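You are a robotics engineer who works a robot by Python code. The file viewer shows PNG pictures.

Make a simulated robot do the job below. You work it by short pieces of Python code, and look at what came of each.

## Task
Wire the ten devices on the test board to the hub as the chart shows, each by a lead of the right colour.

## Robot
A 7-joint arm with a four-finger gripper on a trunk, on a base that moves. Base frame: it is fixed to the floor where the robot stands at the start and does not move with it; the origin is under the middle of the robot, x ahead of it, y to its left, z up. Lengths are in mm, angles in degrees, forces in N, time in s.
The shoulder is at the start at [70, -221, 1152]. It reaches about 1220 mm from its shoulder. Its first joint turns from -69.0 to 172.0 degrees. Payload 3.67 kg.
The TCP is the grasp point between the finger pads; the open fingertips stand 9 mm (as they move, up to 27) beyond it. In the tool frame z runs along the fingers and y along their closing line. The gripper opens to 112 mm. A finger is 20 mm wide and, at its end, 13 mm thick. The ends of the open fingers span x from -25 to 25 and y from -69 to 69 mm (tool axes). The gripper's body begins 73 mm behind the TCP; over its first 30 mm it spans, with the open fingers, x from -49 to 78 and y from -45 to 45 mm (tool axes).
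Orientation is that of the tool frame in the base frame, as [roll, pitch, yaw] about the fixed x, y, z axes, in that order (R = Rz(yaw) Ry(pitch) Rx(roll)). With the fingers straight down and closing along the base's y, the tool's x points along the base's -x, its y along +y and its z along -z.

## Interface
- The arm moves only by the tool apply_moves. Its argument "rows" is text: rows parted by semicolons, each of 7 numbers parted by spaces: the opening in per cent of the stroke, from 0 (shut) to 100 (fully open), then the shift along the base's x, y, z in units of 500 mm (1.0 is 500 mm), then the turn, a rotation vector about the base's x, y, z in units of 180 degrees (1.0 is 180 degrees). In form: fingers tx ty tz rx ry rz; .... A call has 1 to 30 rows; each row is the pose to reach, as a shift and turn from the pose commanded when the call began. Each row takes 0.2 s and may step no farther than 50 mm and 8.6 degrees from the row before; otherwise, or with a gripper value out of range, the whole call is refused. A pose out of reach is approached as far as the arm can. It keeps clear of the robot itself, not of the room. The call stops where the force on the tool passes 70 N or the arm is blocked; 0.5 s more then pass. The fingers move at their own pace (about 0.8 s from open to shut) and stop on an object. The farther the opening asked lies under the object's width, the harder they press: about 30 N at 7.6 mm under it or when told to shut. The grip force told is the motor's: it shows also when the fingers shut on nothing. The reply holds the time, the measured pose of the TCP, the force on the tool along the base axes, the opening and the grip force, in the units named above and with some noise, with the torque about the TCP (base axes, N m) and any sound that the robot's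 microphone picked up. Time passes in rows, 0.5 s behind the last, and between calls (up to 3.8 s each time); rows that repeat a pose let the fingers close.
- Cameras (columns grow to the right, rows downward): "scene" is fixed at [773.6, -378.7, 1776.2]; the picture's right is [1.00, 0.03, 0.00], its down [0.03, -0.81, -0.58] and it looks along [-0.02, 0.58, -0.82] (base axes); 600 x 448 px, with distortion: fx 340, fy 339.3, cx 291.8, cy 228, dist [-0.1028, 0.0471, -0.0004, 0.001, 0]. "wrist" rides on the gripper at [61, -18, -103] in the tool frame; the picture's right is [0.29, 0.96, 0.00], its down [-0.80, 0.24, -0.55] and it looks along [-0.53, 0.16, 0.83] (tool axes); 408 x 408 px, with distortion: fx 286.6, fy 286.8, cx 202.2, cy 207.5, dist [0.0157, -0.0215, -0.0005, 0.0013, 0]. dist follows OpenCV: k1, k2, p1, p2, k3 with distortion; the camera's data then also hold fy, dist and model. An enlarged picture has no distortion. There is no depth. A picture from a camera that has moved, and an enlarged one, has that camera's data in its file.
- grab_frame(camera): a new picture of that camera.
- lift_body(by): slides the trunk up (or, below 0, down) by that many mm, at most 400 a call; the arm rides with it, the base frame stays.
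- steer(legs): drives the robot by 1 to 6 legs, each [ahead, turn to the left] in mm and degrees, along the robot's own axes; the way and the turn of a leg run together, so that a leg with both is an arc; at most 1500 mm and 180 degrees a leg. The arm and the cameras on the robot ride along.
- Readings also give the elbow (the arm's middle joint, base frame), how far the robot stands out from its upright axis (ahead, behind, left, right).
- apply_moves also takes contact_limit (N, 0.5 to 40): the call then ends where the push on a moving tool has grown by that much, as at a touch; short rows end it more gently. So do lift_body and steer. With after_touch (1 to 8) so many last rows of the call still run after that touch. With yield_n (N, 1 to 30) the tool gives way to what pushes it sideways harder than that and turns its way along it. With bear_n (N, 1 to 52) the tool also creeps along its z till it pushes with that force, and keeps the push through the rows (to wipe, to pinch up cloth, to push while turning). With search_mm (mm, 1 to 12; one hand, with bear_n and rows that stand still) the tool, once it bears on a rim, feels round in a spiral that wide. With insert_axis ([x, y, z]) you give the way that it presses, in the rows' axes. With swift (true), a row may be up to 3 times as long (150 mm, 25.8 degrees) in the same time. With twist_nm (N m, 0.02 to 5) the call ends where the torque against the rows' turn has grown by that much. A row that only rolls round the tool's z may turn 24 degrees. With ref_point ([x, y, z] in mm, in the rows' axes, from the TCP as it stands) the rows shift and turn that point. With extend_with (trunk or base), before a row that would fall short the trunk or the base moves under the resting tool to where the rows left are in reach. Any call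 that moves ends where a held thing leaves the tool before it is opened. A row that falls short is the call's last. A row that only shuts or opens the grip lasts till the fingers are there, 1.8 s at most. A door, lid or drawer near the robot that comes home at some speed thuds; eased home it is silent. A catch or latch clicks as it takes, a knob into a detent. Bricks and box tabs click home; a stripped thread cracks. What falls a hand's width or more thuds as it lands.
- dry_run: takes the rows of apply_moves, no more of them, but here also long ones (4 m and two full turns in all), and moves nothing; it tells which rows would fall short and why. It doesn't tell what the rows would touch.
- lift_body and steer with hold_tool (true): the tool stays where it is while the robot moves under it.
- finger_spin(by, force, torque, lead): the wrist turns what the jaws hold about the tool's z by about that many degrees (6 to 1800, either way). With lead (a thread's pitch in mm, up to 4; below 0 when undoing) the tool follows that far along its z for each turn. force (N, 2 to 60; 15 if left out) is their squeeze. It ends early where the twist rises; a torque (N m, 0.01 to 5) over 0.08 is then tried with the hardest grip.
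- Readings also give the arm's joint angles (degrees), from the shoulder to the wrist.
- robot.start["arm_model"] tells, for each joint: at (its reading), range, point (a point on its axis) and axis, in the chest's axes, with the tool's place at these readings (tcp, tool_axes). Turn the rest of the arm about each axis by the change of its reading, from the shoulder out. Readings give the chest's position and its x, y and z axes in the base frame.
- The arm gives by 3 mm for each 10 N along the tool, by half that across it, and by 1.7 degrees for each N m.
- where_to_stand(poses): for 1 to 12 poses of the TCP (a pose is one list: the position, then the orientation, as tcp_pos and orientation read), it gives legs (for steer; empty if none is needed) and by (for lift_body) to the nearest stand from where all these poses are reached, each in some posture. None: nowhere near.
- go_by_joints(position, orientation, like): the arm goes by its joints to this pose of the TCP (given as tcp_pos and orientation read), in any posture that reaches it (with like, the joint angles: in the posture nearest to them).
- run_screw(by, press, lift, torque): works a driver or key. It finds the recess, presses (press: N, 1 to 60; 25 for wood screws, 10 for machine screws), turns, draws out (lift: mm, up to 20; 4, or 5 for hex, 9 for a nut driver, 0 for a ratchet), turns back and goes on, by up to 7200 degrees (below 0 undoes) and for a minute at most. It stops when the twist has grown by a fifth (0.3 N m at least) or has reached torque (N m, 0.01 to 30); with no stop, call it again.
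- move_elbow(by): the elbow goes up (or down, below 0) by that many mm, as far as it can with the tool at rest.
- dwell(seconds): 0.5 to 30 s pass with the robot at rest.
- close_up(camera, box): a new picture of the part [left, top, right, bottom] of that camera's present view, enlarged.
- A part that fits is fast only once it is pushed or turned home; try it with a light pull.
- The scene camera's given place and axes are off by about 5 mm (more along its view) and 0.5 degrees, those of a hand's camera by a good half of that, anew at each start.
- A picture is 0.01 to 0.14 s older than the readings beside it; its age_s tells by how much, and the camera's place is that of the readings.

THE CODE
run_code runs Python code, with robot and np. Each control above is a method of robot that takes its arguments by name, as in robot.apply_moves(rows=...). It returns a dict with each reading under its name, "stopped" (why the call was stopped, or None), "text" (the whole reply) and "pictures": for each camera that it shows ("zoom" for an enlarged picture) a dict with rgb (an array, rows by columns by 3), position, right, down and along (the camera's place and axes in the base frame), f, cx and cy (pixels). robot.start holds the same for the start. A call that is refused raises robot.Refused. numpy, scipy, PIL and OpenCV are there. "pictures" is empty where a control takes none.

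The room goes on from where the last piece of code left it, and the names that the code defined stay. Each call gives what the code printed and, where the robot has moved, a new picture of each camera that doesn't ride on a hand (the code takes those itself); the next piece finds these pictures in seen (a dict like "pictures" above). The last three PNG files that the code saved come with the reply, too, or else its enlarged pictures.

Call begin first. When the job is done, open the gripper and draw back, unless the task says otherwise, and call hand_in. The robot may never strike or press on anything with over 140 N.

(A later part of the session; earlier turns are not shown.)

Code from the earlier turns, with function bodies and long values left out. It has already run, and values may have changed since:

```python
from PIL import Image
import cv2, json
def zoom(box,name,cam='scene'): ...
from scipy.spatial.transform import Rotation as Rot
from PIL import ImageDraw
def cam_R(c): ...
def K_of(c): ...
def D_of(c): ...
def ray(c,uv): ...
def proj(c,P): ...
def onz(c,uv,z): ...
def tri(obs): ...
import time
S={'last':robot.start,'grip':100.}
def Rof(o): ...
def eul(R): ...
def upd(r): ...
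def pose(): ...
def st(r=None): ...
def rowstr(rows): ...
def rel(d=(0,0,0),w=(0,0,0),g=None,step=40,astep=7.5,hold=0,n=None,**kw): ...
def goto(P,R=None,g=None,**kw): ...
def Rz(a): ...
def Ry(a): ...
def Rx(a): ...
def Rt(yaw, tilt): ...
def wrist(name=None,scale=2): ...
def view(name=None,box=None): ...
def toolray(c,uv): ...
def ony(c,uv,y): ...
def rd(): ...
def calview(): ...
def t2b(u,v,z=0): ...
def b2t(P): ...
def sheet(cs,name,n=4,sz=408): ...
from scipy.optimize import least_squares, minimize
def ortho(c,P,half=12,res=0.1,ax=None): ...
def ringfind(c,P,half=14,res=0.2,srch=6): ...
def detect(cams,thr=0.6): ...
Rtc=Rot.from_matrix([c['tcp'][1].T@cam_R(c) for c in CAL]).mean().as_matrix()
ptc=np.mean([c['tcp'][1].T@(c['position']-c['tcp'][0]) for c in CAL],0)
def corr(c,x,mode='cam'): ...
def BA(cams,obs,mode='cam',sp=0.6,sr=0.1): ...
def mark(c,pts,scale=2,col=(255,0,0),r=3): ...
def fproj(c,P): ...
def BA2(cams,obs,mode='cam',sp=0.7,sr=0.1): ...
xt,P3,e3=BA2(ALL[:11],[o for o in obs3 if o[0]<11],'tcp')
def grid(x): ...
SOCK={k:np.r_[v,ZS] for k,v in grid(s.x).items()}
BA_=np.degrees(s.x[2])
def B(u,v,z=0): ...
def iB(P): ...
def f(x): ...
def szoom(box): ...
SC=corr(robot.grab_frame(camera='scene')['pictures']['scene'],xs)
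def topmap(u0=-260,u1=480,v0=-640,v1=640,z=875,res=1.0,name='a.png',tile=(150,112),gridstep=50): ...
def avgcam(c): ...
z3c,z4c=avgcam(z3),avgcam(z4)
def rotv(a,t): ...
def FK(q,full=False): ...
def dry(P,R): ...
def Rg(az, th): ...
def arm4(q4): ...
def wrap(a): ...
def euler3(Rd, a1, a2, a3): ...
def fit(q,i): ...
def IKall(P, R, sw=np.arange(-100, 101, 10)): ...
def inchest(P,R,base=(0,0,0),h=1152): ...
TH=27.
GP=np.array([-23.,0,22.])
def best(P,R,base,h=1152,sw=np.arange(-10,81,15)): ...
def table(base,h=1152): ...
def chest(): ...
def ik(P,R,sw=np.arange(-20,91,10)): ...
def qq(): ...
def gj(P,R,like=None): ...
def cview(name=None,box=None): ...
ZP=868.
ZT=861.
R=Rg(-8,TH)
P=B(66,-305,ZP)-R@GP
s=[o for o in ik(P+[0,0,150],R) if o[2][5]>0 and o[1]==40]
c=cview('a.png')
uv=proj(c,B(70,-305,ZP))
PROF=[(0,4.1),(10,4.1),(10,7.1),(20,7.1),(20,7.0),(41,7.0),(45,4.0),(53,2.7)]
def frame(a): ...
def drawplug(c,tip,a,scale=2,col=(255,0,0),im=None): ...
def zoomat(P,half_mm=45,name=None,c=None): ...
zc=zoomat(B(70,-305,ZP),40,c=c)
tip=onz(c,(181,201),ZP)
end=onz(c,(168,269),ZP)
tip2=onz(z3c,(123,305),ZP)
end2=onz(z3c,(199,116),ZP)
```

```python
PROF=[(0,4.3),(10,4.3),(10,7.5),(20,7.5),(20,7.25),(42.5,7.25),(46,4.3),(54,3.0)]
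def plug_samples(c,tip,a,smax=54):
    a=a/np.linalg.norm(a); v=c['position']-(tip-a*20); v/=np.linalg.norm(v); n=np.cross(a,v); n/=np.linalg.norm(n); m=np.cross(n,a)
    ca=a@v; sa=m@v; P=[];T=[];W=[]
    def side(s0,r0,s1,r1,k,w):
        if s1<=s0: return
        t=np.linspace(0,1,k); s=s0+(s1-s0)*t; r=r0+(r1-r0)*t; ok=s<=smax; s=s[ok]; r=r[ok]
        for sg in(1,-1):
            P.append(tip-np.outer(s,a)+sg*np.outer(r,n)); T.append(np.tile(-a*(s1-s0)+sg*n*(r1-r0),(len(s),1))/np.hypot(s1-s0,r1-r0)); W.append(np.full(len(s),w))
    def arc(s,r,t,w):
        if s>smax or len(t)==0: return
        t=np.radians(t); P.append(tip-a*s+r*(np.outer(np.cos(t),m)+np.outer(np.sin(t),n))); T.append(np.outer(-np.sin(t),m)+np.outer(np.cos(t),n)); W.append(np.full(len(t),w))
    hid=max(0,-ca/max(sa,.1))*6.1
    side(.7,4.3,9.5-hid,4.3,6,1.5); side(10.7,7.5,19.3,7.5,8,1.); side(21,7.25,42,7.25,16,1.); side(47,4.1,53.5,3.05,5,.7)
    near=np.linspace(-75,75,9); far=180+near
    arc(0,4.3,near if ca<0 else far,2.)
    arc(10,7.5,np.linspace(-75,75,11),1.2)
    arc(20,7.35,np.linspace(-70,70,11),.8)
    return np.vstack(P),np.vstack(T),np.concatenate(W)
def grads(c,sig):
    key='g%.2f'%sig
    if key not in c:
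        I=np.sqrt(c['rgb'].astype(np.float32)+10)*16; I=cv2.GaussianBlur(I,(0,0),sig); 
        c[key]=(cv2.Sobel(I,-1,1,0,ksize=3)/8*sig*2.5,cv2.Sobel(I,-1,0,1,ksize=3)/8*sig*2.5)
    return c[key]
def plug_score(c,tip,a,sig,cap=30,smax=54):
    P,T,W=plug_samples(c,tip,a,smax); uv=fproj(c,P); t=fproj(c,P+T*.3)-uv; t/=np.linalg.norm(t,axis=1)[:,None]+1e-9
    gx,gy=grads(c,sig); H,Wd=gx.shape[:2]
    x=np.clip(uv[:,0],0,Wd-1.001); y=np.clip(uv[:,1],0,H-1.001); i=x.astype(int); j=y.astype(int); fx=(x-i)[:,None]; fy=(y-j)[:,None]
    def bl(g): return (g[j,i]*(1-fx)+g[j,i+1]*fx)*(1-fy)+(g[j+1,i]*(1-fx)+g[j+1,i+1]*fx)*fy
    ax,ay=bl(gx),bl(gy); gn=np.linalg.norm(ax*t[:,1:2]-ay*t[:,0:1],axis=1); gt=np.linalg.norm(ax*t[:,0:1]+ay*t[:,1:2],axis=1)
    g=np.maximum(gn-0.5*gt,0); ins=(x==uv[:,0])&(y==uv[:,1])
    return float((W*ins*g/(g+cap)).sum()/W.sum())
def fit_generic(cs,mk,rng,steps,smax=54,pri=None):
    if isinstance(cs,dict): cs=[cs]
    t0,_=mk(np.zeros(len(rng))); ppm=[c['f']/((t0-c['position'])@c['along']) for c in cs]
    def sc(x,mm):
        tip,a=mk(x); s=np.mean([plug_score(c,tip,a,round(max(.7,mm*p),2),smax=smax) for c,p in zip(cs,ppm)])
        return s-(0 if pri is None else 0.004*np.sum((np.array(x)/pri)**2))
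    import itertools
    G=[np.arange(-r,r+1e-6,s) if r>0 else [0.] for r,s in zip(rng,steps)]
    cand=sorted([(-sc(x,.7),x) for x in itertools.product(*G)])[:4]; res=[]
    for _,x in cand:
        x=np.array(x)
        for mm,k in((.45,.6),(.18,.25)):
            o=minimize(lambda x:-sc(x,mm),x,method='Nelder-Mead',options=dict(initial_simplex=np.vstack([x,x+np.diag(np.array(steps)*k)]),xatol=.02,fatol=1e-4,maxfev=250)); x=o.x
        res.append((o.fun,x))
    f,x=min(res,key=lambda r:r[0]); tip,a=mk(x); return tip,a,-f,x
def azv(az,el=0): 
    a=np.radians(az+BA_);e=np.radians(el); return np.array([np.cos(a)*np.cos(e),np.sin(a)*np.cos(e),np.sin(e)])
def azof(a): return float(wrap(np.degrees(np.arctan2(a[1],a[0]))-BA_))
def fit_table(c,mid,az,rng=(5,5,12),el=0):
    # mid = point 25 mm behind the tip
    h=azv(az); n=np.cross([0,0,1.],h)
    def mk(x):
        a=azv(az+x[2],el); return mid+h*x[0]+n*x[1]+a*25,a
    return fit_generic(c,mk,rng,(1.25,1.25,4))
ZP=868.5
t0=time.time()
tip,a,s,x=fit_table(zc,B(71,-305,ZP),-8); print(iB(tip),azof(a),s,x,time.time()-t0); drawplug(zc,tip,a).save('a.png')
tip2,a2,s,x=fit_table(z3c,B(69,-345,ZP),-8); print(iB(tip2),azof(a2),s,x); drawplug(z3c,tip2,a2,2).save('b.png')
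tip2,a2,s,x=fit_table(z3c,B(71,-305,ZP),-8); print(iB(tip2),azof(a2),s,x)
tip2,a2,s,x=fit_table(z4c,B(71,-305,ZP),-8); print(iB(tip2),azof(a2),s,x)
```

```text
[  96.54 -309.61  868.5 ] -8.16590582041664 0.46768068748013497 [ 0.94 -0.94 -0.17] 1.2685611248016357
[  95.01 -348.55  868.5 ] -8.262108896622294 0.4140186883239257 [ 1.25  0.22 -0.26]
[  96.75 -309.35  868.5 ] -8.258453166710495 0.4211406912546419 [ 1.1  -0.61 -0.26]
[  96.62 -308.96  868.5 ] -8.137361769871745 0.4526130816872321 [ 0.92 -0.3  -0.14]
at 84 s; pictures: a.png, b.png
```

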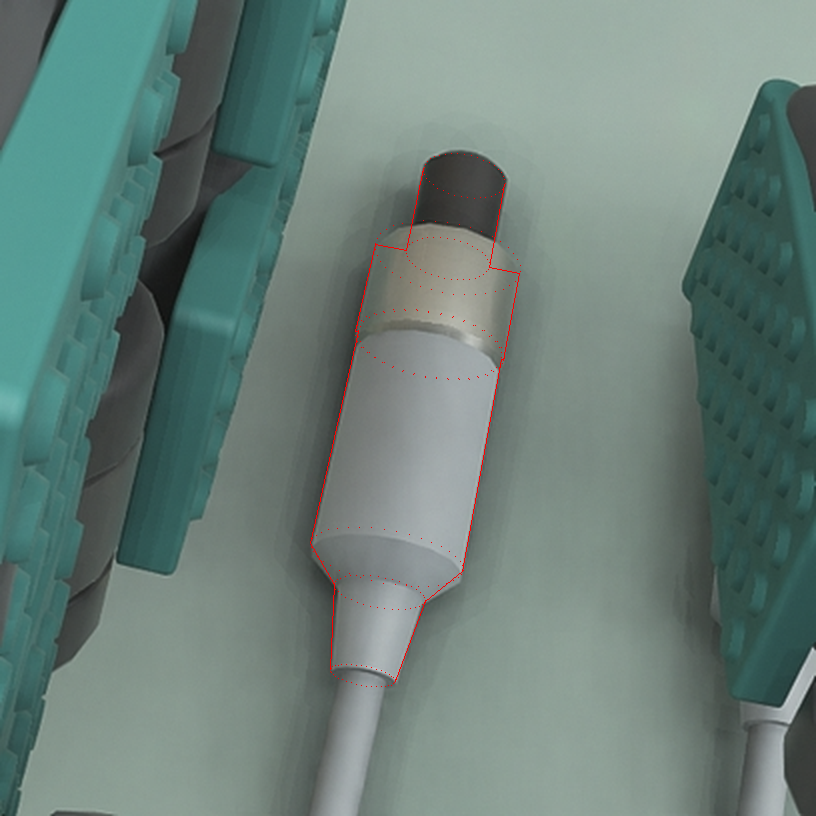

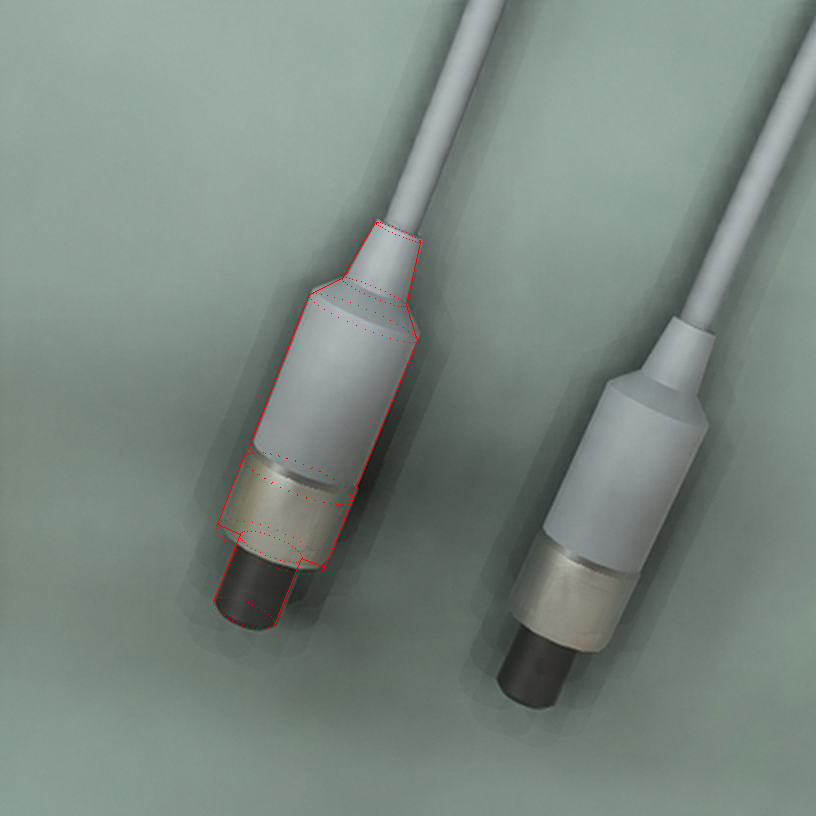

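```python
TH=22.; CORN=np.array([-25.,0,26.5]); SC_=32.5
def grasp_pose(tip,a,th=None,sc=None):
    th=th or TH; sc=sc or SC_
    R=Rg(azof(a),th); C=tip-a*sc; C[2]=ZT
    return C-R@CORN,R
def settle(P,R=None,tol=0.5,n=3,**kw):
    for i in range(n):
        p,R0=pose(); e=np.linalg.norm(np.array(P)-p); ea=0 if R is None else np.degrees(Rot.from_matrix(R@R0.T).magnitude())
        if e<tol and ea<0.4: break
        r=goto(P,R,hold=1,**kw)
        if r['stopped']: return r
    return S['last']
P,R=grasp_pose(tip,a); print(P)
settle(P+[0,0,22],R); st()
c1=zoomat(tip-a*25,40); tip,a,s,x=fit_table(c1,tip-a*25,azof(a),(2.5,2.5,4)); print(iB(tip),azof(a),s); drawplug(c1,tip,a).save('a.png')
P,R=grasp_pose(tip,a)
settle(P+[0,0,6],R,step=10); st()
r=rel((0,0,-10),step=1.5,contact_limit=3); st(); print(pose()[0]-P)
c2=cview('b.png')
```

```text
[837.9   33.23 894.11]
t 87.7 p [837.2, 32.7, 916.1] o [179.8, -68.3, 14.7] F [-0.9, -0.1, -0.1] T [0.03, 0.0, -0.02] w 31.3 gf 0.0 stop None
[  95.57 -309.45  868.5 ] -8.105411077340761 0.47868005993521767
t 89.5 p [838.0, 32.4, 899.6] o [-179.7, -67.8, 14.4] F [0.6, -0.1, 0.2] T [-0.03, 0.02, 0.01] w 31.3 gf 0.1 stop None
STOP stopped in row 7: the force on the tool changed by as much as was asked; the commanded pose now lies on the row's line, as far along as the tool got
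t 91.5 p [837.8, 29.7, 893.5] o [-179.8, -67.8, 14.4] F [-0.8, -0.2, 2.9] T [-0.01, -0.02, -0.03] w 31.3 gf 0.0 stop stopped in row 7: the force on the tool changed by as much as was asked; the commanded pose now lies on the row's line, as far along as the tool got
[ 0.84 -3.25 -0.61]
at 91 s; pictures: scene, a.png, b.png
```

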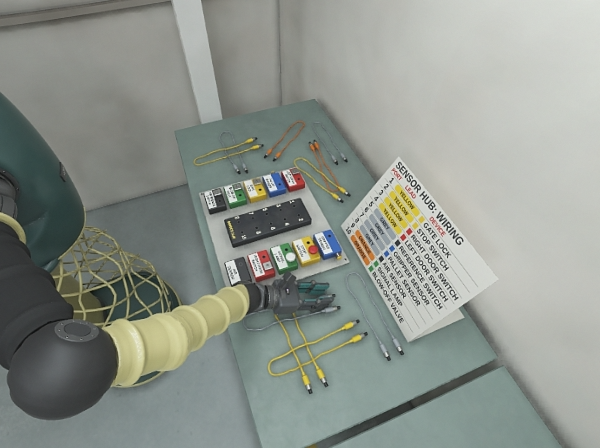

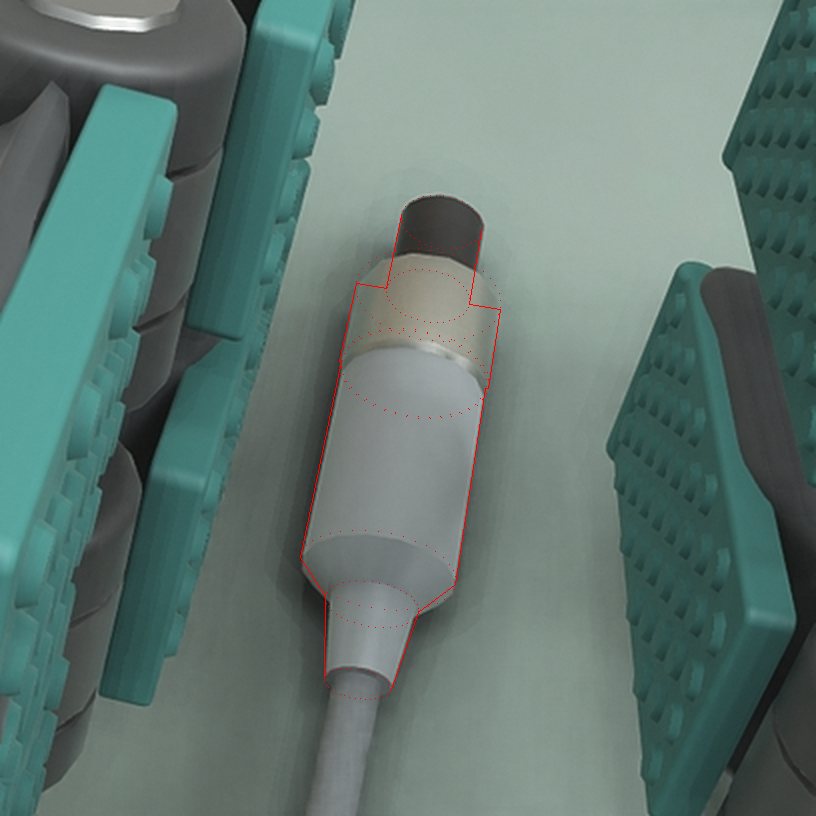

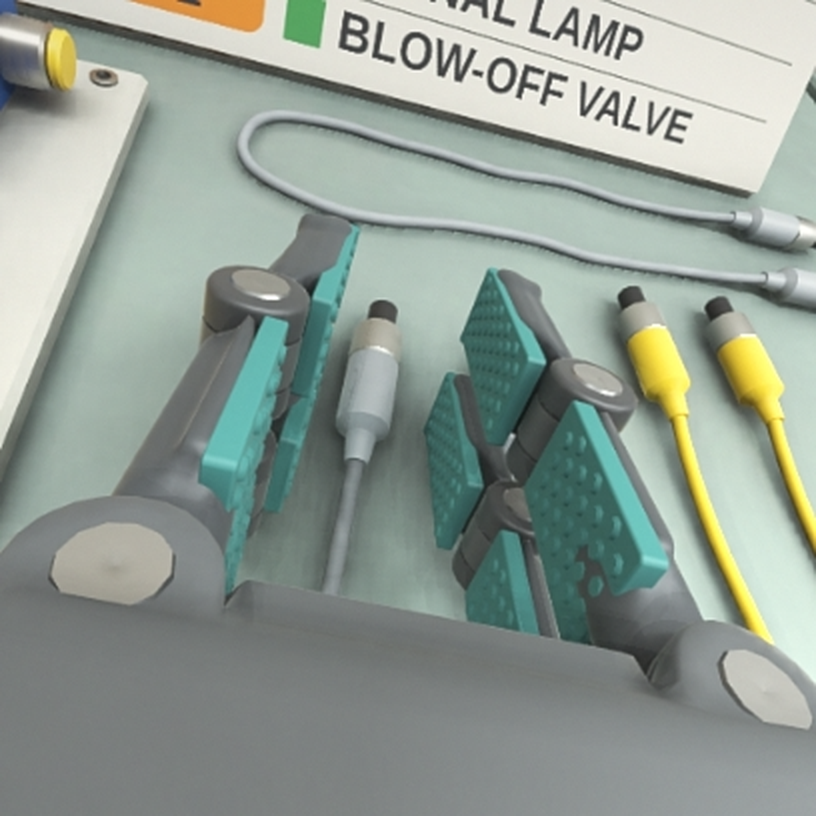

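```python
def intool(c,tip,a):
    # plug in the tool frame from the camera's calibrated mounting
    Rc=cam_R(c); Rtool=Rc@(Rtc@Rot.from_rotvec(xt[3:6],degrees=True).as_matrix()).T
    ptool=c['position']-Rtool@(ptc+Rtc@xt[:3])
    return Rtool.T@(tip-ptool),Rtool.T@a
def toolof(c):
    Rc=cam_R(c); Rtool=Rc@(Rtc@Rot.from_rotvec(xt[3:6],degrees=True).as_matrix()).T
    return c['position']-Rtool@(ptc+Rtc@xt[:3]),Rtool
print(intool(c1,tip,a),toolof(c1)[0])
rd(); st()
c1=zoomat(tip-a*25,40); tip,a,s,x=fit_table(c1,tip-a*25,azof(a),(2.5,2.5,4)); print(iB(tip),azof(a),s,intool(c1,tip,a),toolof(c1)[0])
rel((0,0,2)); st()
for i in range(3): rd(); st()
rel((-0.8,3,0)); st()
for i in range(3): rd(); st()
c1=zoomat(tip-a*25,40); tip,a,s,x=fit_table(c1,tip-a*25,azof(a),(2.5,2.5,4)); print(iB(tip),azof(a),s,intool(c1,tip,a),toolof(c1)[0])
print(qq(),S['last']['chest position'])
```

```text
(array([-26.37,  -0.32,  62.11]), array([ 0.37, -0.  ,  0.93])) [836.72  32.78 915.94]
t 92.0 p [837.8, 29.8, 893.6] o [-179.9, -67.8, 14.4] F [2.0, 0.5, 2.8] T [-0.01, -0.08, 0.06] w 31.3 gf 0.0 stop None
[  96.1  -310.32  868.5 ] -8.161922360780068 0.5022096420913987 (array([-5.14, -2.11, 55.62]), array([ 0.38, -0.  ,  0.93])) [836.44  29.94 894.18]
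t 92.7 p [837.1, 31.9, 896.3] o [-179.7, -67.7, 14.3] F [-0.1, 0.1, 1.0] T [0.0, 0.03, 0.04] w 31.3 gf 0.0 stop None
t 93.2 p [837.0, 31.9, 896.3] o [-179.7, -67.7, 14.3] F [0.2, -0.7, -0.9] T [-0.01, -0.03, 0.01] w 31.3 gf 0.1 stop None
t 93.7 p [837.0, 31.9, 896.3] o [-179.7, -67.7, 14.3] F [-0.9, 0.2, -0.5] T [0.02, -0.01, 0.0] w 31.3 gf 0.1 stop None
t 94.2 p [837.0, 31.9, 896.3] o [-179.7, -67.7, 14.3] F [-0.4, 0.6, 0.8] T [-0.02, 0.02, 0.03] w 31.3 gf 0.1 stop None
t 94.6 p [837.8, 32.7, 896.0] o [-179.7, -67.7, 14.3] F [-0.5, 0.7, 0.3] T [0.0, 0.01, 0.03] w 31.3 gf 0.0 stop None
t 95.1 p [837.7, 32.6, 896.2] o [-179.7, -67.7, 14.3] F [0.4, -1.1, 0.1] T [-0.04, 0.0, 0.0] w 31.3 gf 0.1 stop None
t 95.6 p [837.7, 32.6, 896.2] o [-179.7, -67.7, 14.3] F [0.7, -1.2, 0.4] T [0.01, -0.01, 0.0] w 31.3 gf 0.0 stop None
t 96.1 p [837.7, 32.6, 896.2] o [-179.7, -67.7, 14.3] F [0.1, -0.6, -0.3] T [-0.02, -0.04, 0.0] w 31.3 gf 0.1 stop None
[  96.48 -310.66  868.5 ] -8.107412768970732 0.50215326273419 (array([-7.82,  0.27, 55.91]), array([ 0.38, -0.  ,  0.93])) [837.14  32.25 896.93]
[123.7  61.5  11.5 113.  -16.6  50.  137.5] [-79.3, 181.7, 1237.7]
at 96 s; pictures: scene, 135_zoom.png, 145_zoom.png
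```

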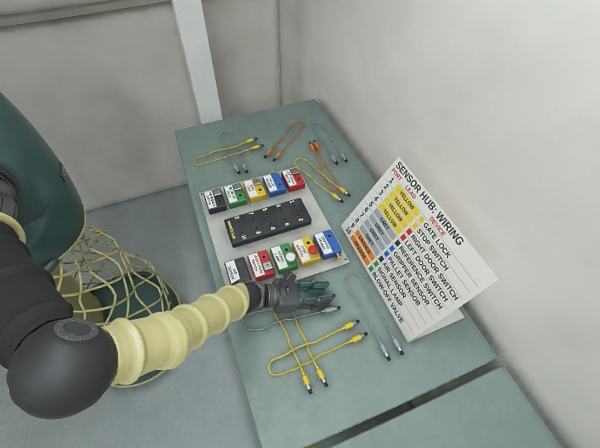

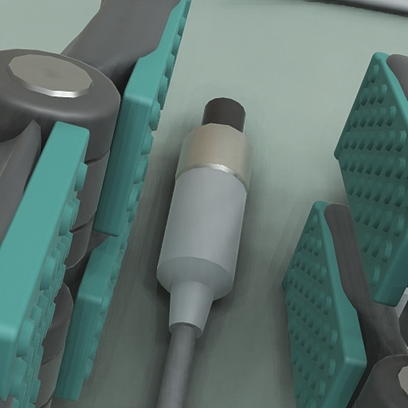

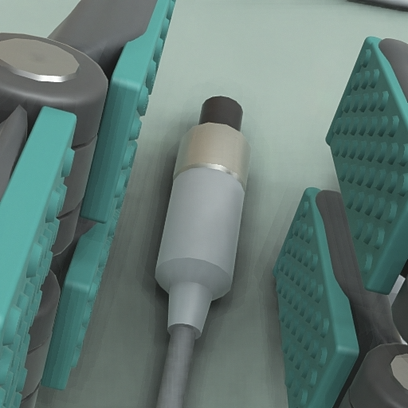

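```python
rel((0,0,-2),step=1); st()
r=rel(g=0,hold=5); st()
c2=zoomat(tip-a*25,40,'a.png')
rel((0,0,25),step=8,hold=1); st()
c3=cview('b.png')
p,R=pose(); c4=zoomat(p+R@np.array([-15,0,32]),40,'c.png')
```

```text
t 96.8 p [837.3, 33.5, 893.3] o [-179.7, -67.7, 14.3] F [0.5, -1.0, 0.9] T [-0.06, -0.02, 0.01] w 31.3 gf 0.0 stop None
t 98.3 p [835.8, 35.7, 894.1] o [-179.9, -67.9, 14.4] F [0.5, -0.5, 1.3] T [-0.04, -0.06, -0.03] w 14.9 gf 29.9 stop None
t 99.4 p [836.4, 34.0, 916.7] o [-179.6, -67.8, 14.1] F [0.5, -0.4, -0.7] T [0.01, 0.01, 0.02] w 14.9 gf 29.5 stop None
at 99 s; pictures: scene, a.png, b.png, c.png
```

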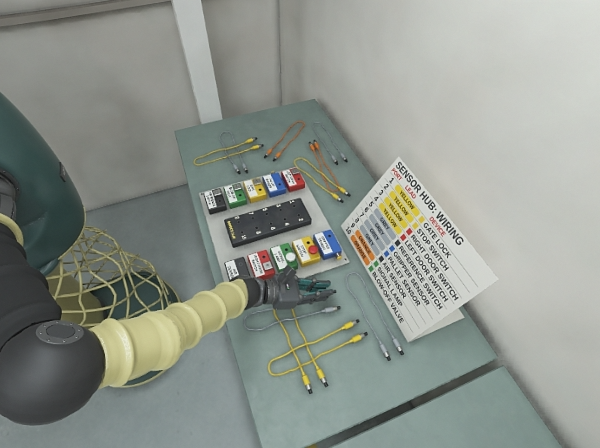

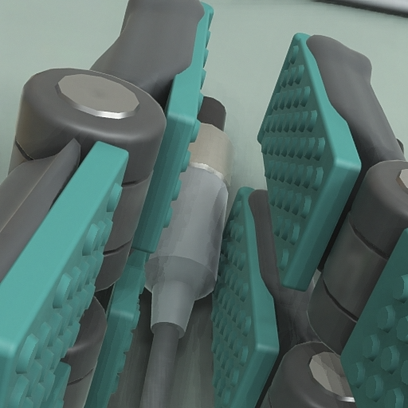

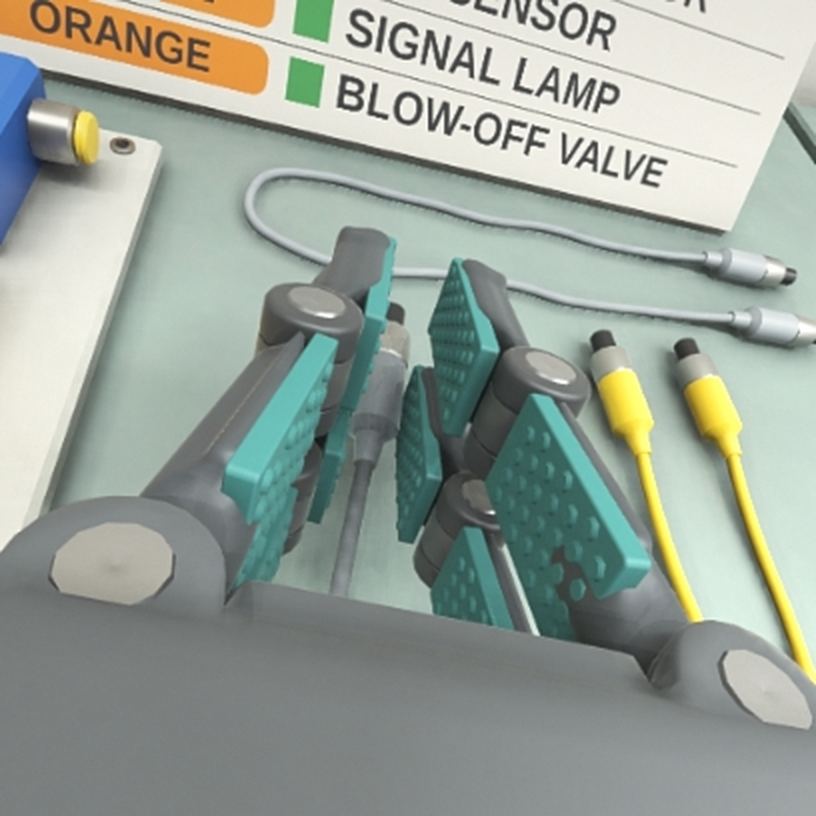

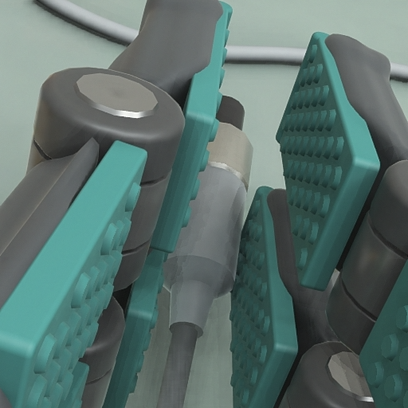

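```python
from scipy.spatial.transform import Slerp
def interp(wps,ref=None,step=35,astep=7):
    ref=np.zeros(3) if ref is None else np.array(ref,float)
    p,R=pose(); out=[]
    for P1,R1 in wps:
        R1=R if R1 is None else R1; P1=np.array(P1,float)
        a0=p+R@ref; a1=P1+R1@ref; w=Rot.from_matrix(R1@R.T).as_rotvec()
        n=max(1,int(np.ceil(max((np.linalg.norm(a1-a0)+np.linalg.norm(w)*np.linalg.norm(ref))/step,np.degrees(np.linalg.norm(w))/astep))))
        for i in range(1,n+1):
            Ri=Rot.from_rotvec(w*i/n).as_matrix()@R; out.append((a0+(a1-a0)*i/n-Ri@ref,Ri))
        p,R=P1,R1
    return out
def torows(ps,p,R,g):
    rows=[];prev=np.zeros(3)
    for P1,R1 in ps:
        w=Rot.from_matrix(R1@R.T).as_rotvec(degrees=True); n=np.linalg.norm(w)
        if n>1e-6:
            w2=w*(n-360)/n
            if np.linalg.norm(w2-prev)<np.linalg.norm(w-prev): w=w2
        prev=w; rows.append((g,P1-p,w))
    return rows
def drypath(wps,ref=None):
    ps=interp(wps,ref,step=60,astep=15); k=int(np.ceil(len(ps)/30)); ps=ps[::-1][::k][::-1]
    return robot.dry_run(rows=rowstr(torows(ps,*pose(),S['grip'])))['text']
def path(wps,ref=None,step=35,astep=7,hold=1,g=None,**kw):
    if g is not None: S['grip']=g
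    ps=interp(wps,ref,step,astep); ps+=[ps[-1]]*hold; p,R=pose(); r=None
    while ps:
        n=min(len(ps),22); part,ps=ps[:n],ps[n:]
        r=upd(robot.apply_moves(rows=rowstr(torows(part,p,R,S['grip'])),**kw)); p,R=part[-1]
        if r['stopped']: print('STOP',r['stopped']); break
        pm,Rm=pose()
        if np.linalg.norm(pm-p)>12 or np.degrees(Rot.from_matrix(Rm@R.T).magnitude())>4: print('SHORT',pm-p,r['text'][-300:]); break
    return r
TIP_T=np.array([-6.0,0,54.0]); AX_T=np.array([np.sin(np.radians(TH)),0,np.cos(np.radians(TH))])
def ins_pose(P,az,tip=None,ax=None):
    tip=TIP_T if tip is None else tip; ax=AX_T if ax is None else ax
    th=np.degrees(np.arctan2(ax[0],ax[2])); R=Rg(az,90+th)
    a=R@ax; w=np.cross(a,[0,0,-1.]); R=Rot.from_rotvec(w).as_matrix()@R
    return np.array(P)-R@tip,R
p,R=pose()
for az in (0,45,90,135,-45,-90):
    wps=[(p+[0,0,90],R),ins_pose(B(60,-260,990),az),ins_pose(SOCK['grip']+[0,0,40],az)]
    print(az,drypath(wps,TIP_T))
    wps=[(p+[0,0,90],R),ins_pose(B(0,-260,990),az),ins_pose(SOCK['air']+[0,0,40],az)]
    print(az,'air',drypath(wps,TIP_T))
```

```text
0 every row is in reach
0 air every row is in reach
45 every row is in reach
45 air every row is in reach
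90 every row is in reach
90 air every row is in reach
135 every row is in reach
135 air every row is in reach
-45 every row is in reach
-45 air every row is in reach
-90 every row is in reach
-90 air every row is in reach
at 99 s; pictures: scene
```

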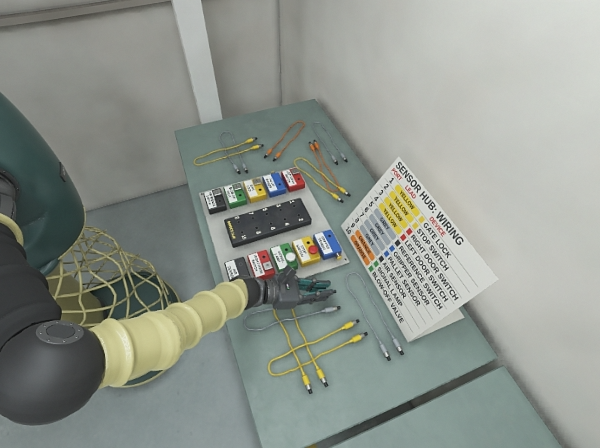

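```python
p,R=pose()
r=path([(p+[0,0,60],R),ins_pose(B(-40,-250,970),45)],TIP_T,step=25,astep=5); st(); print(qq())
def sview(P,half=150,name='a.png'):
    uv=fproj(SC,P)[0]; h=max(37.5,half*SC['f']/((np.array(P)-SC['position'])@SC['along'])); w=h*600/448
    cx=np.clip(uv[0],w,600-w); cy=np.clip(uv[1],h,448-h)
    c=szoom([cx-w,cy-h,cx+w,cy+h])
    if name: Image.fromarray(c['rgb']).save(name)
    return c
s1=sview(B(-40,-280,950),200,'a.png')
p,R=pose(); s2=sview(p+R@TIP_T+[0,0,30],50,'b.png')
c4=zoomat(p+R@np.array([-15,0,32]),40,'c.png')
```

```text
t 105.5 p [744.5, 71.2, 1019.3] o [-179.8, 21.8, 68.0] F [-0.1, 0.0, -0.2] T [0.02, 0.03, 0.01] w 14.9 gf 29.3 stop None
[133.   -2.1 -23.5  98.7  -0.1 -49.1 121.3]
at 106 s; pictures: scene, a.png, b.png, c.png
```

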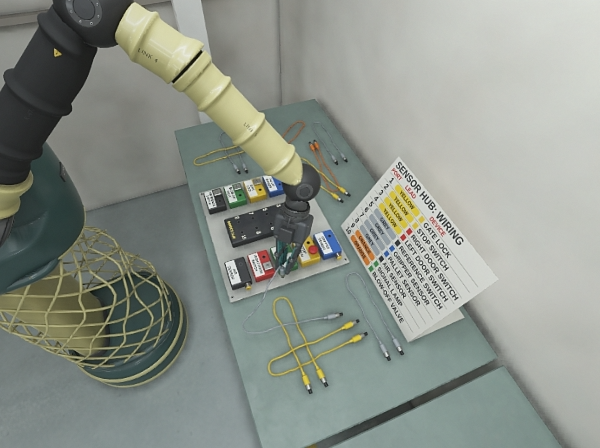

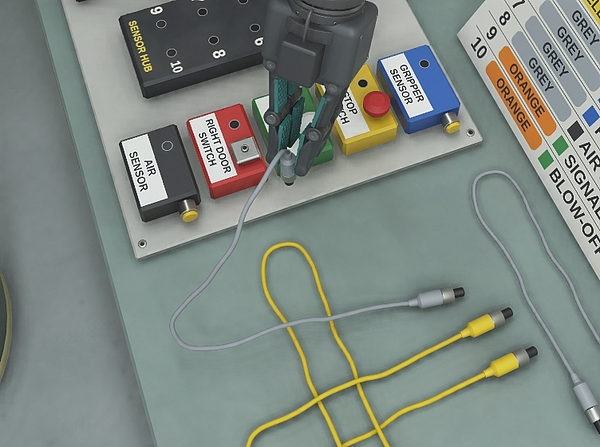

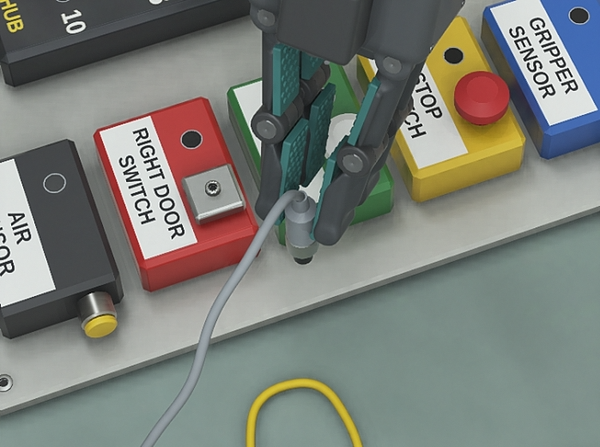

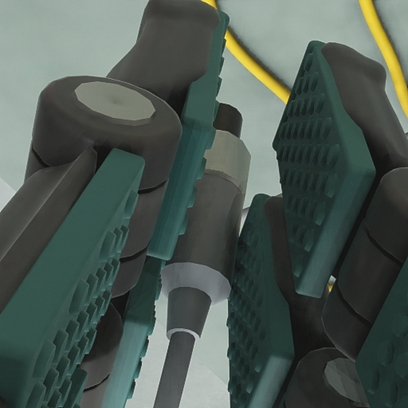

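```python
def finger_boxes(w):
    bx=[]
    for x0,x1 in((4,26.5),(-26.5,-4)):
        for s in(1,-1):
            y=sorted((s*(w/2-0.3),s*(w/2+14))); bx.append(((x0,y[0],-28),(x1,y[1],28)))
            y=sorted((s*(w/2+5),s*(w/2+28))); bx.append(((x0,y[0],-80),(x1,y[1],-10)))
    bx.append(((-29,-46,-140),(29,46,-73)))
    return np.array(bx)
def occluded(c,P):
    if 'occ' not in c: return np.zeros(len(P),bool)
    p,R,bx=c['occ']; o=R.T@(c['position']-p); Q=(P-p)@R; d=Q-o; d=np.where(np.abs(d)<1e-9,1e-9,d)
    t0=(bx[:,None,0]-o)/d; t1=(bx[:,None,1]-o)/d
    lo=np.minimum(t0,t1).max(2); hi=np.maximum(t0,t1).min(2)
    return ((lo<hi)&(lo<0.995)&(hi>0)).any(0)
def plug_score(c,tip,a,sig,cap=30,smax=54):
    P,T,W=plug_samples(c,tip,a,smax,c.get('full',False)); uv=fproj(c,P); t=fproj(c,P+T*.3)-uv; t/=np.linalg.norm(t,axis=1)[:,None]+1e-9
    gx,gy=grads(c,sig); H,Wd=gx.shape[:2]
    x=np.clip(uv[:,0],0,Wd-1.001); y=np.clip(uv[:,1],0,H-1.001); i=x.astype(int); j=y.astype(int); fx=(x-i)[:,None]; fy=(y-j)[:,None]
    def bl(g): return (g[j,i]*(1-fx)+g[j,i+1]*fx)*(1-fy)+(g[j+1,i]*(1-fx)+g[j+1,i+1]*fx)*fy
    ax,ay=bl(gx),bl(gy); gn=np.linalg.norm(ax*t[:,1:2]-ay*t[:,0:1],axis=1); gt=np.linalg.norm(ax*t[:,0:1]+ay*t[:,1:2],axis=1)
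    g=np.maximum(gn-0.5*gt,0); ins=(x==uv[:,0])&(y==uv[:,1]); v=g/(g+cap)
    if 'occ' in c: v=np.where(occluded(c,P),0.25,v)
    return float((W*ins*v).sum()/W.sum())
def plug_samples(c,tip,a,smax=54,full=False):
    a=a/np.linalg.norm(a); v=c['position']-(tip-a*20); v/=np.linalg.norm(v); n=np.cross(a,v); n/=np.linalg.norm(n); m=np.cross(n,a)
    ca=a@v; sa=m@v; P=[];T=[];W=[]
    def side(s0,r0,s1,r1,k,w):
        t=np.linspace(0,1,k); s=s0+(s1-s0)*t; r=r0+(r1-r0)*t; ok=s<=smax; s=s[ok]; r=r[ok]
        for sg in(1,-1):
            P.append(tip-np.outer(s,a)+sg*np.outer(r,n)); T.append(np.tile(-a*(s1-s0)+sg*n*(r1-r0),(len(s),1))/np.hypot(s1-s0,r1-r0)); W.append(np.full(len(s),w))
    def arc(s,r,t,w):
        if s>smax: return
        t=np.radians(t); P.append(tip-a*s+r*(np.outer(np.cos(t),m)+np.outer(np.sin(t),n))); T.append(np.outer(-np.sin(t),m)+np.outer(np.cos(t),n)); W.append(np.full(len(t),w))
    hid=min(8,max(0,-ca/max(sa,.1))*6.1)
    side(.7,4.3,9.5-hid,4.3,6,1.5*(9.5-hid)/9); side(10.7,7.5,19.3,7.5,8,1.); side(21,7.25,42,7.25,16,1.); side(47,4.1,53.5,3.05,5,.7)
    near=np.linspace(-75,75,9); far=180+near
    arc(0,4.2,near if ca<0 else far,2.)
    arc(10,7.5,np.linspace(-75,75,11),1.2)
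    arc(20,7.35,np.linspace(-70,70,11),.8)
    if full:
        arc(43,7.25,np.linspace(-70,70,11),.8); arc(54,3.0,np.linspace(-70,70,7),1.0)
    return np.vstack(P),np.vstack(T),np.concatenate(W)
def fit_hand(cs,tip0=None,ax0=None,rng=(3,0,0,0,9),pri=(6,1.0,1.0,2.,10)):
    # x = slide along axis, shift across (in xz), y shift, yaw, pitch ; about the grip point 36 mm from the tip
    if isinstance(cs,dict): cs=[cs]
    tip0=TIP_T if tip0 is None else tip0; ax0=AX_T if ax0 is None else ax0
    p,R=toolof(cs[0]); bx=finger_boxes(S['last']['gripper_width'])
    for c in cs: c['occ']=(p,R,bx); c['full']=True
    ey=np.array([0,1.,0]); en=np.cross(ey,ax0); g0=tip0-ax0*36
    def mkt(x):
        a=rotv(en,np.radians(x[3]))@rotv(ey,np.radians(x[4]))@ax0
        return g0+en*x[1]+ey*x[2]+a*(36+x[0]),a
    def mk(x):
        t,a=mkt(x); return p+R@t,R@a
    tip,a,s,x=fit_generic(cs,mk,rng,(1,1,.7,1.5,3),pri=np.array(pri))
    t,at=mkt(x); return t,at,s,x,tip,a
t,at,s,x,tip,a=fit_hand(c4); print(t,np.degrees(np.arctan2(at[0],at[2])),at,s,x)
i1=drawplug(c4,tip,a); i2=drawplug(s2,tip,a,3).crop((700,450,1200,900))
t,at,s,x,tip,a=fit_hand([c4,s2]); print(t,np.degrees(np.arctan2(at[0],at[2])),at,s,x)
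i1.save('a.png'); i2.save('b.png')
```

```text
[-5.21  0.5  56.  ] 22.492145972748112 [0.38 0.01 0.92] 0.3955052144132423 [ 2.16 -0.34  0.28 -0.32  0.49]
[-5.11  0.46 55.39] 21.767069272670238 [0.37 0.01 0.93] 0.39195575667496774 [ 1.62  0.46  0.15 -0.48 -0.23]
at 106 s; pictures: a.png, b.png
```

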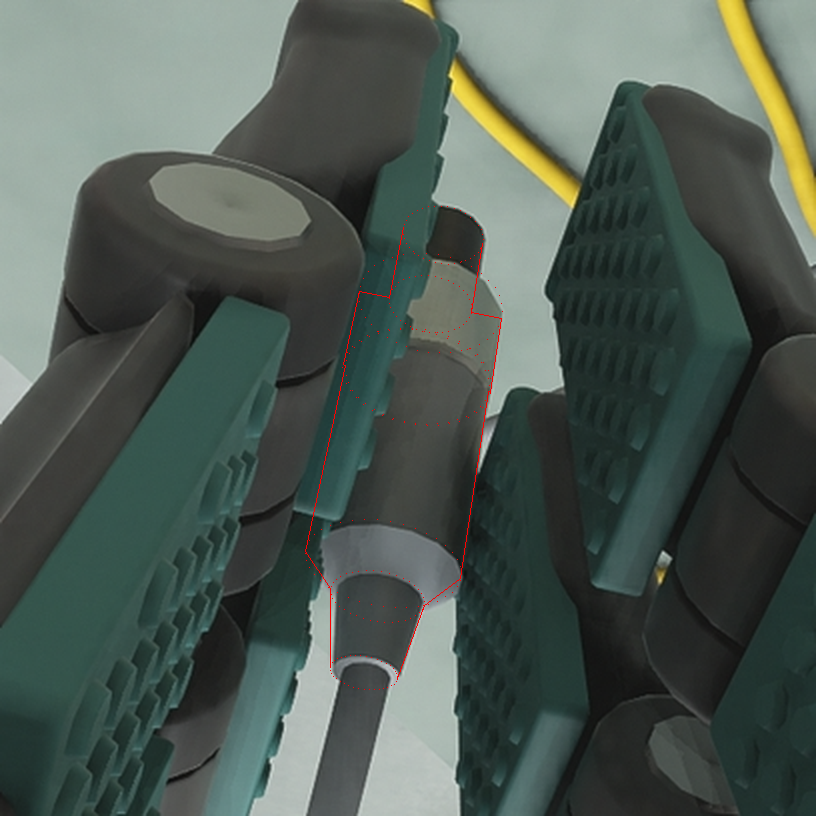

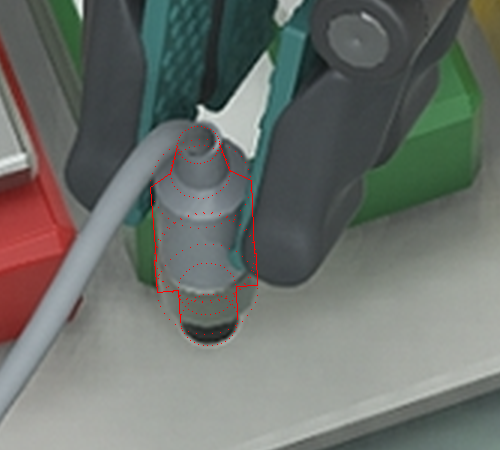

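```python
HT,HA=t,at
AZ=60
r=path([ins_pose(SOCK['air']+[0,0,60],AZ,HT,HA),ins_pose(SOCK['air']+[0,0,30],AZ,HT,HA)],HT,step=25,astep=5,hold=2); st(); print(qq())
c5=zoomat(SOCK['air']+[0,0,15],45)
f=ringfind(c5,SOCK['air'],half=12,srch=4); print(f,f[0]-SOCK['air'] if f else None)
p,R=toolof(c5); print(p+R@HT-SOCK['air'])
im=drawplug(c5,p+R@HT,R@HA); im.save('a.png')
s1=sview(B(-60,-230,900),200,'b.png')
```

```text
t 108.0 p [610.5, 147.8, 980.6] o [-179.6, 21.8, 83.1] F [-0.2, -0.4, -0.5] T [0.06, 0.0, -0.04] w 14.9 gf 29.7 stop None
[138.2 -11.8 -14.1 117.5  -1.4 -33.8 119.7]
(array([605.38, 120.42, 901.  ]), np.float32(0.25962302)) [0.77 0.01 0.  ]
[ 2.42  0.87 30.54]
at 108 s; pictures: scene, a.png, b.png
```

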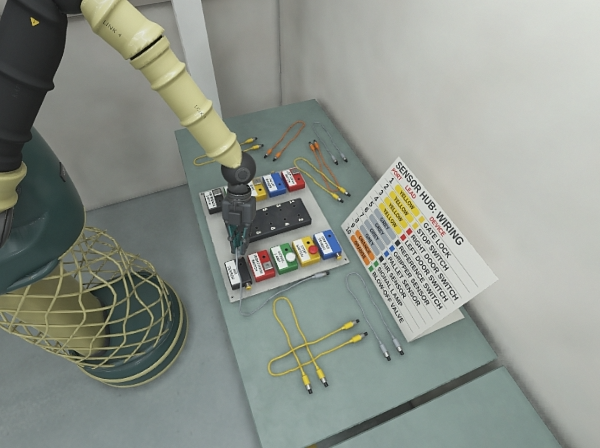

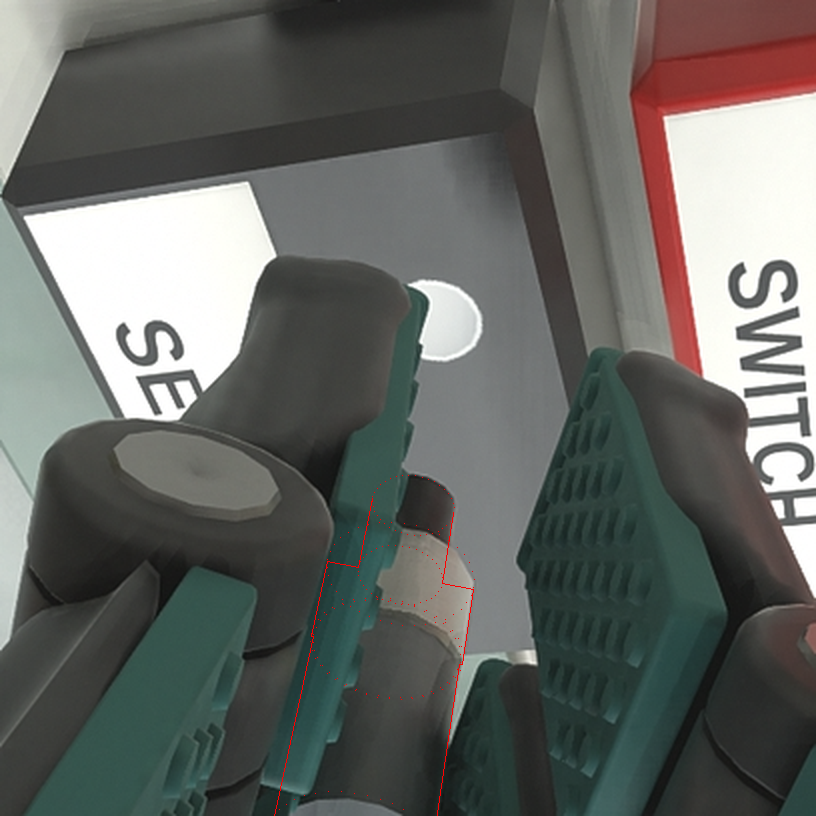

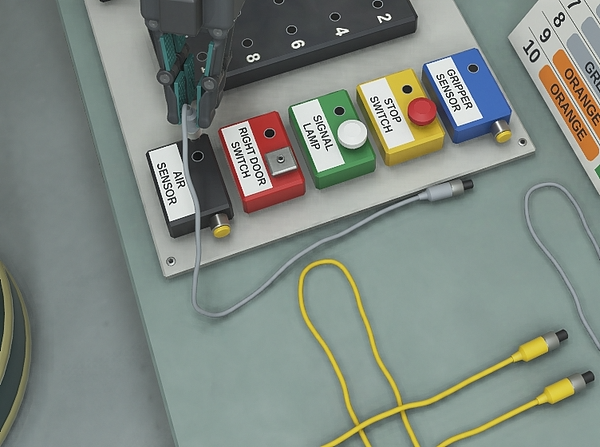

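```python
def edge_score(c,P,T,W,sig,cap=30):
    uv=fproj(c,P); t=fproj(c,P+T*.3)-uv; t/=np.linalg.norm(t,axis=1)[:,None]+1e-9
    gx,gy=grads(c,sig); H,Wd=gx.shape[:2]
    x=np.clip(uv[:,0],0,Wd-1.001); y=np.clip(uv[:,1],0,H-1.001); i=x.astype(int); j=y.astype(int); fx=(x-i)[:,None]; fy=(y-j)[:,None]
    def bl(g): return (g[j,i]*(1-fx)+g[j,i+1]*fx)*(1-fy)+(g[j+1,i]*(1-fx)+g[j+1,i+1]*fx)*fy
    ax,ay=bl(gx),bl(gy); gn=ax*t[:,1:2]-ay*t[:,0:1]; gt=np.linalg.norm(ax*t[:,0:1]+ay*t[:,1:2],axis=1)
    return gn,gt
RA=np.linspace(0,2*np.pi,60,endpoint=False); RC=np.c_[np.cos(RA),np.sin(RA),0*RA]; RTn=np.c_[-np.sin(RA),np.cos(RA),0*RA]
def fit_ring(c,P,srch=3.,r=5.75,w=None):
    if 'occ' not in c: c['occ']=(*toolof(c),finger_boxes(w or S['last']['gripper_width']))
    ppm=c['f']/((P-c['position'])@c['along']); occ=occluded(c,P+RC*r)
    def sc(x,mm,r=r):
        Q=P+[x[0],x[1],0]+RC*r; gn,gt=edge_score(c,Q,RTn,None,round(max(.7,mm*ppm),2))
        g=np.maximum(-gn[:,2]-0.5*gt,0) if True else 0
        g=np.maximum(np.linalg.norm(gn,axis=1)*(SGN*gn[:,2]>0)-0.5*gt,0)
        return float((g/(g+30))[~occ].mean()) if (~occ).sum()>8 else 0.
    G=np.arange(-srch,srch+.01,.4); _,x=max((sc((a,b),.25),(a,b)) for a in G for b in G)
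    o=minimize(lambda x:-sc(x,.14),x,method='Nelder-Mead',options=dict(initial_simplex=np.vstack([x,np.array(x)+np.eye(2)*.25]),xatol=.02,fatol=1e-4))
    return P+[o.x[0],o.x[1],0],-o.fun,(~occ).mean()
def drawring(c,P,im,scale=2,r=5.75,col=(0,255,255)):
    d=ImageDraw.Draw(im)
    for p in (fproj(c,P+RC*r)+.5)*scale-.5: d.ellipse([p[0]-1,p[1]-1,p[0]+1,p[1]+1],fill=col)
    return im
for SGN in (1,-1):
    for r_ in (5.4,5.6,5.8,6.0): 
        Q,s,v=fit_ring(c5,SOCK['air'],r=r_); print(SGN,r_,Q-SOCK['air'],s,v)
```

```text
1 5.4 [1.25 0.1  0.  ] 0.6955872940614714 0.5166666666666667
1 5.6 [0.99 0.07 0.  ] 0.7183200492515268 0.5166666666666667
1 5.8 [0.76 0.06 0.  ] 0.7185473818408601 0.5166666666666667
1 6.0 [0.52 0.03 0.  ] 0.6921813936834941 0.5166666666666667
-1 5.4 [-4.12 -0.94  0.  ] 0.23886638999537102 0.5166666666666667
-1 5.6 [-5.39 -0.34  0.  ] 0.3629487573291293 0.5166666666666667
-1 5.8 [-4.58 -1.07  0.  ] 0.2523583283728963 0.5166666666666667
-1 6.0 [-4.93 -1.15  0.  ] 0.2539829801907348 0.5166666666666667
at 108 s; pictures: none, as the robot has not moved
```

```python
SGN=1
def look_socket(k,name=None,srch=2.4):
    p,R=pose(); c=zoomat((p+R@HT+SOCK[k])/2,30)
    Q,s,v=fit_ring(c,SOCK[k],srch,r=5.7); p,R=toolof(c); tip=p+R@HT
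    if name: drawring(c,Q,drawplug(c,tip,R@HA),r=5.7).save(name)
    return Q,s,v,tip,R@HA,c
Q=SOCK['air']+[0.87,0.06,0]
p,R=toolof(c5); e=Q+[0,0,12]-(p+R@HT); rel(e,step=8,hold=2); st()
for i,h in enumerate((6,4,4)):
    Q2,s,v,tip,a,c=look_socket('air'); print(Q2-SOCK['air'],s,v,'tip off',tip-Q2,a)
    e=Q2+[0,0,h]-tip; rel(e,step=4,hold=2); st()
Q2,s,v,tip,a,c=look_socket('air','a.png'); print(Q2-SOCK['air'],s,v,'tip off',tip-Q2)
s2=sview(SOCK['air']+[0,0,20],50,'b.png')
```

```text
t 109.1 p [606.4, 145.2, 961.8] o [-179.6, 21.8, 83.1] F [-0.4, 0.4, -0.1] T [-0.02, -0.02, -0.02] w 14.9 gf 30.0 stop None
[ 0.13 -0.46  0.  ] 0.6671504298326834 0.6166666666666667 tip off [-1.08 -0.36 12.58] [ 0. -0. -1.]
t 109.9 p [607.8, 145.7, 955.8] o [-179.6, 21.8, 83.1] F [0.1, 0.3, -0.8] T [0.07, 0.0, 0.0] w 14.9 gf 29.4 stop None
[-0.19 -1.1   0.  ] 0.5073623622843757 0.55 tip off [-0.42  0.04  6.32] [ 0.  0. -1.]
t 110.6 p [608.9, 146.5, 953.1] o [-179.6, 21.8, 83.1] F [0.8, 0.6, 0.8] T [0.02, -0.03, -0.01] w 14.9 gf 30.3 stop None
[1.07 0.7  0.  ] 0.4677054419161737 0.45 tip off [-0.09 -0.53  3.34] [ 0.  0. -1.]
t 111.3 p [609.2, 146.1, 953.5] o [-179.6, 21.8, 83.1] F [0.4, 0.1, 0.3] T [-0.01, -0.01, 0.0] w 14.9 gf 29.7 stop None
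[ 0.79 -0.07  0.  ] 0.46042833132094807 0.4166666666666667 tip off [0.47 0.21 4.77]
at 111 s; pictures: scene, a.png, b.png
```

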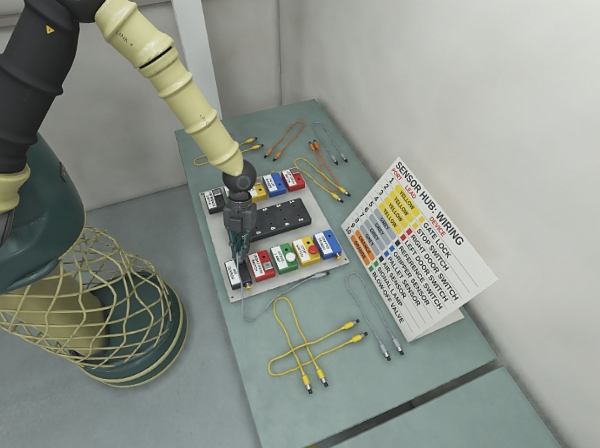

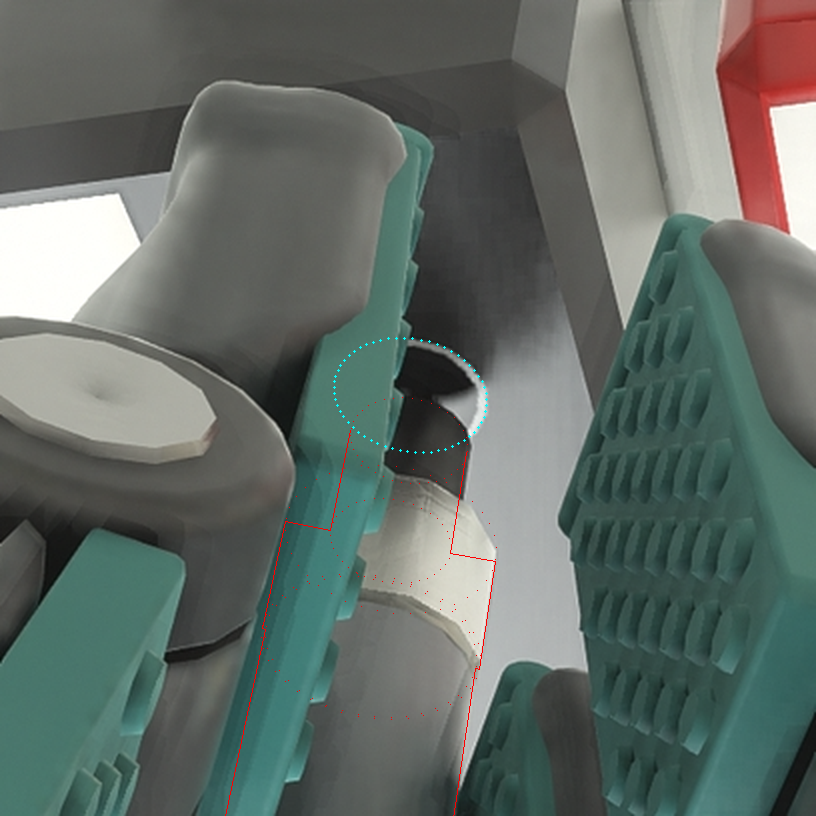

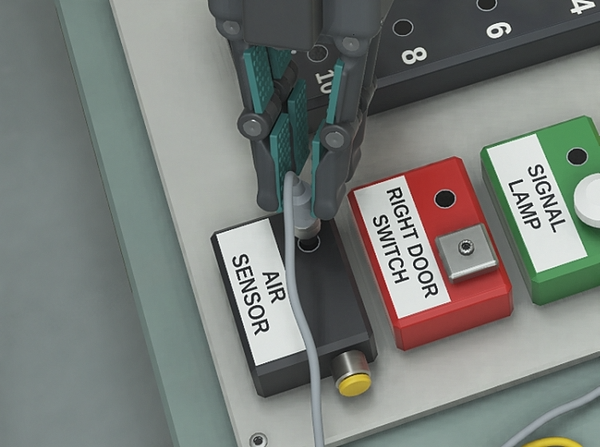

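```python
def tipnow(k):
    p,R=pose(); return p+R@HT-SOCK[k]
def extra(r):
    return [l for l in r['text'].split('\n') if not any(l.startswith(k) for k in ('time_s','tcp_pos','orientation','force:','wrist_torque','gripper_','joint','elbow','trunk','robot x','stands','chest','stopped in row'))]
print(tipnow('air'))
r=rel((0,0,-16),step=1.0,contact_limit=6); st(); print(tipnow('air'),extra(r))
c=zoomat(SOCK['air']+[0,0,10],30,'a.png')
s2=sview(SOCK['air']+[0,0,20],50,'b.png')
```

```text
[1.63 0.54 2.97]
STOP stopped in row 13: the force on the tool changed by as much as was asked; the commanded pose now lies on the row's line, as far along as the tool got
t 114.4 p [608.1, 147.2, 945.5] o [-179.7, 21.8, 83.2] F [-1.4, 0.0, -0.5] T [0.02, 0.01, 0.02] w 14.9 gf 29.5 stop stopped in row 13: the force on the tool changed by as much as was asked; the commanded pose now lies on the row's line, as far along as the tool got
[ 0.67  1.63 -5.03] []
at 114 s; pictures: scene, a.png, b.png
```

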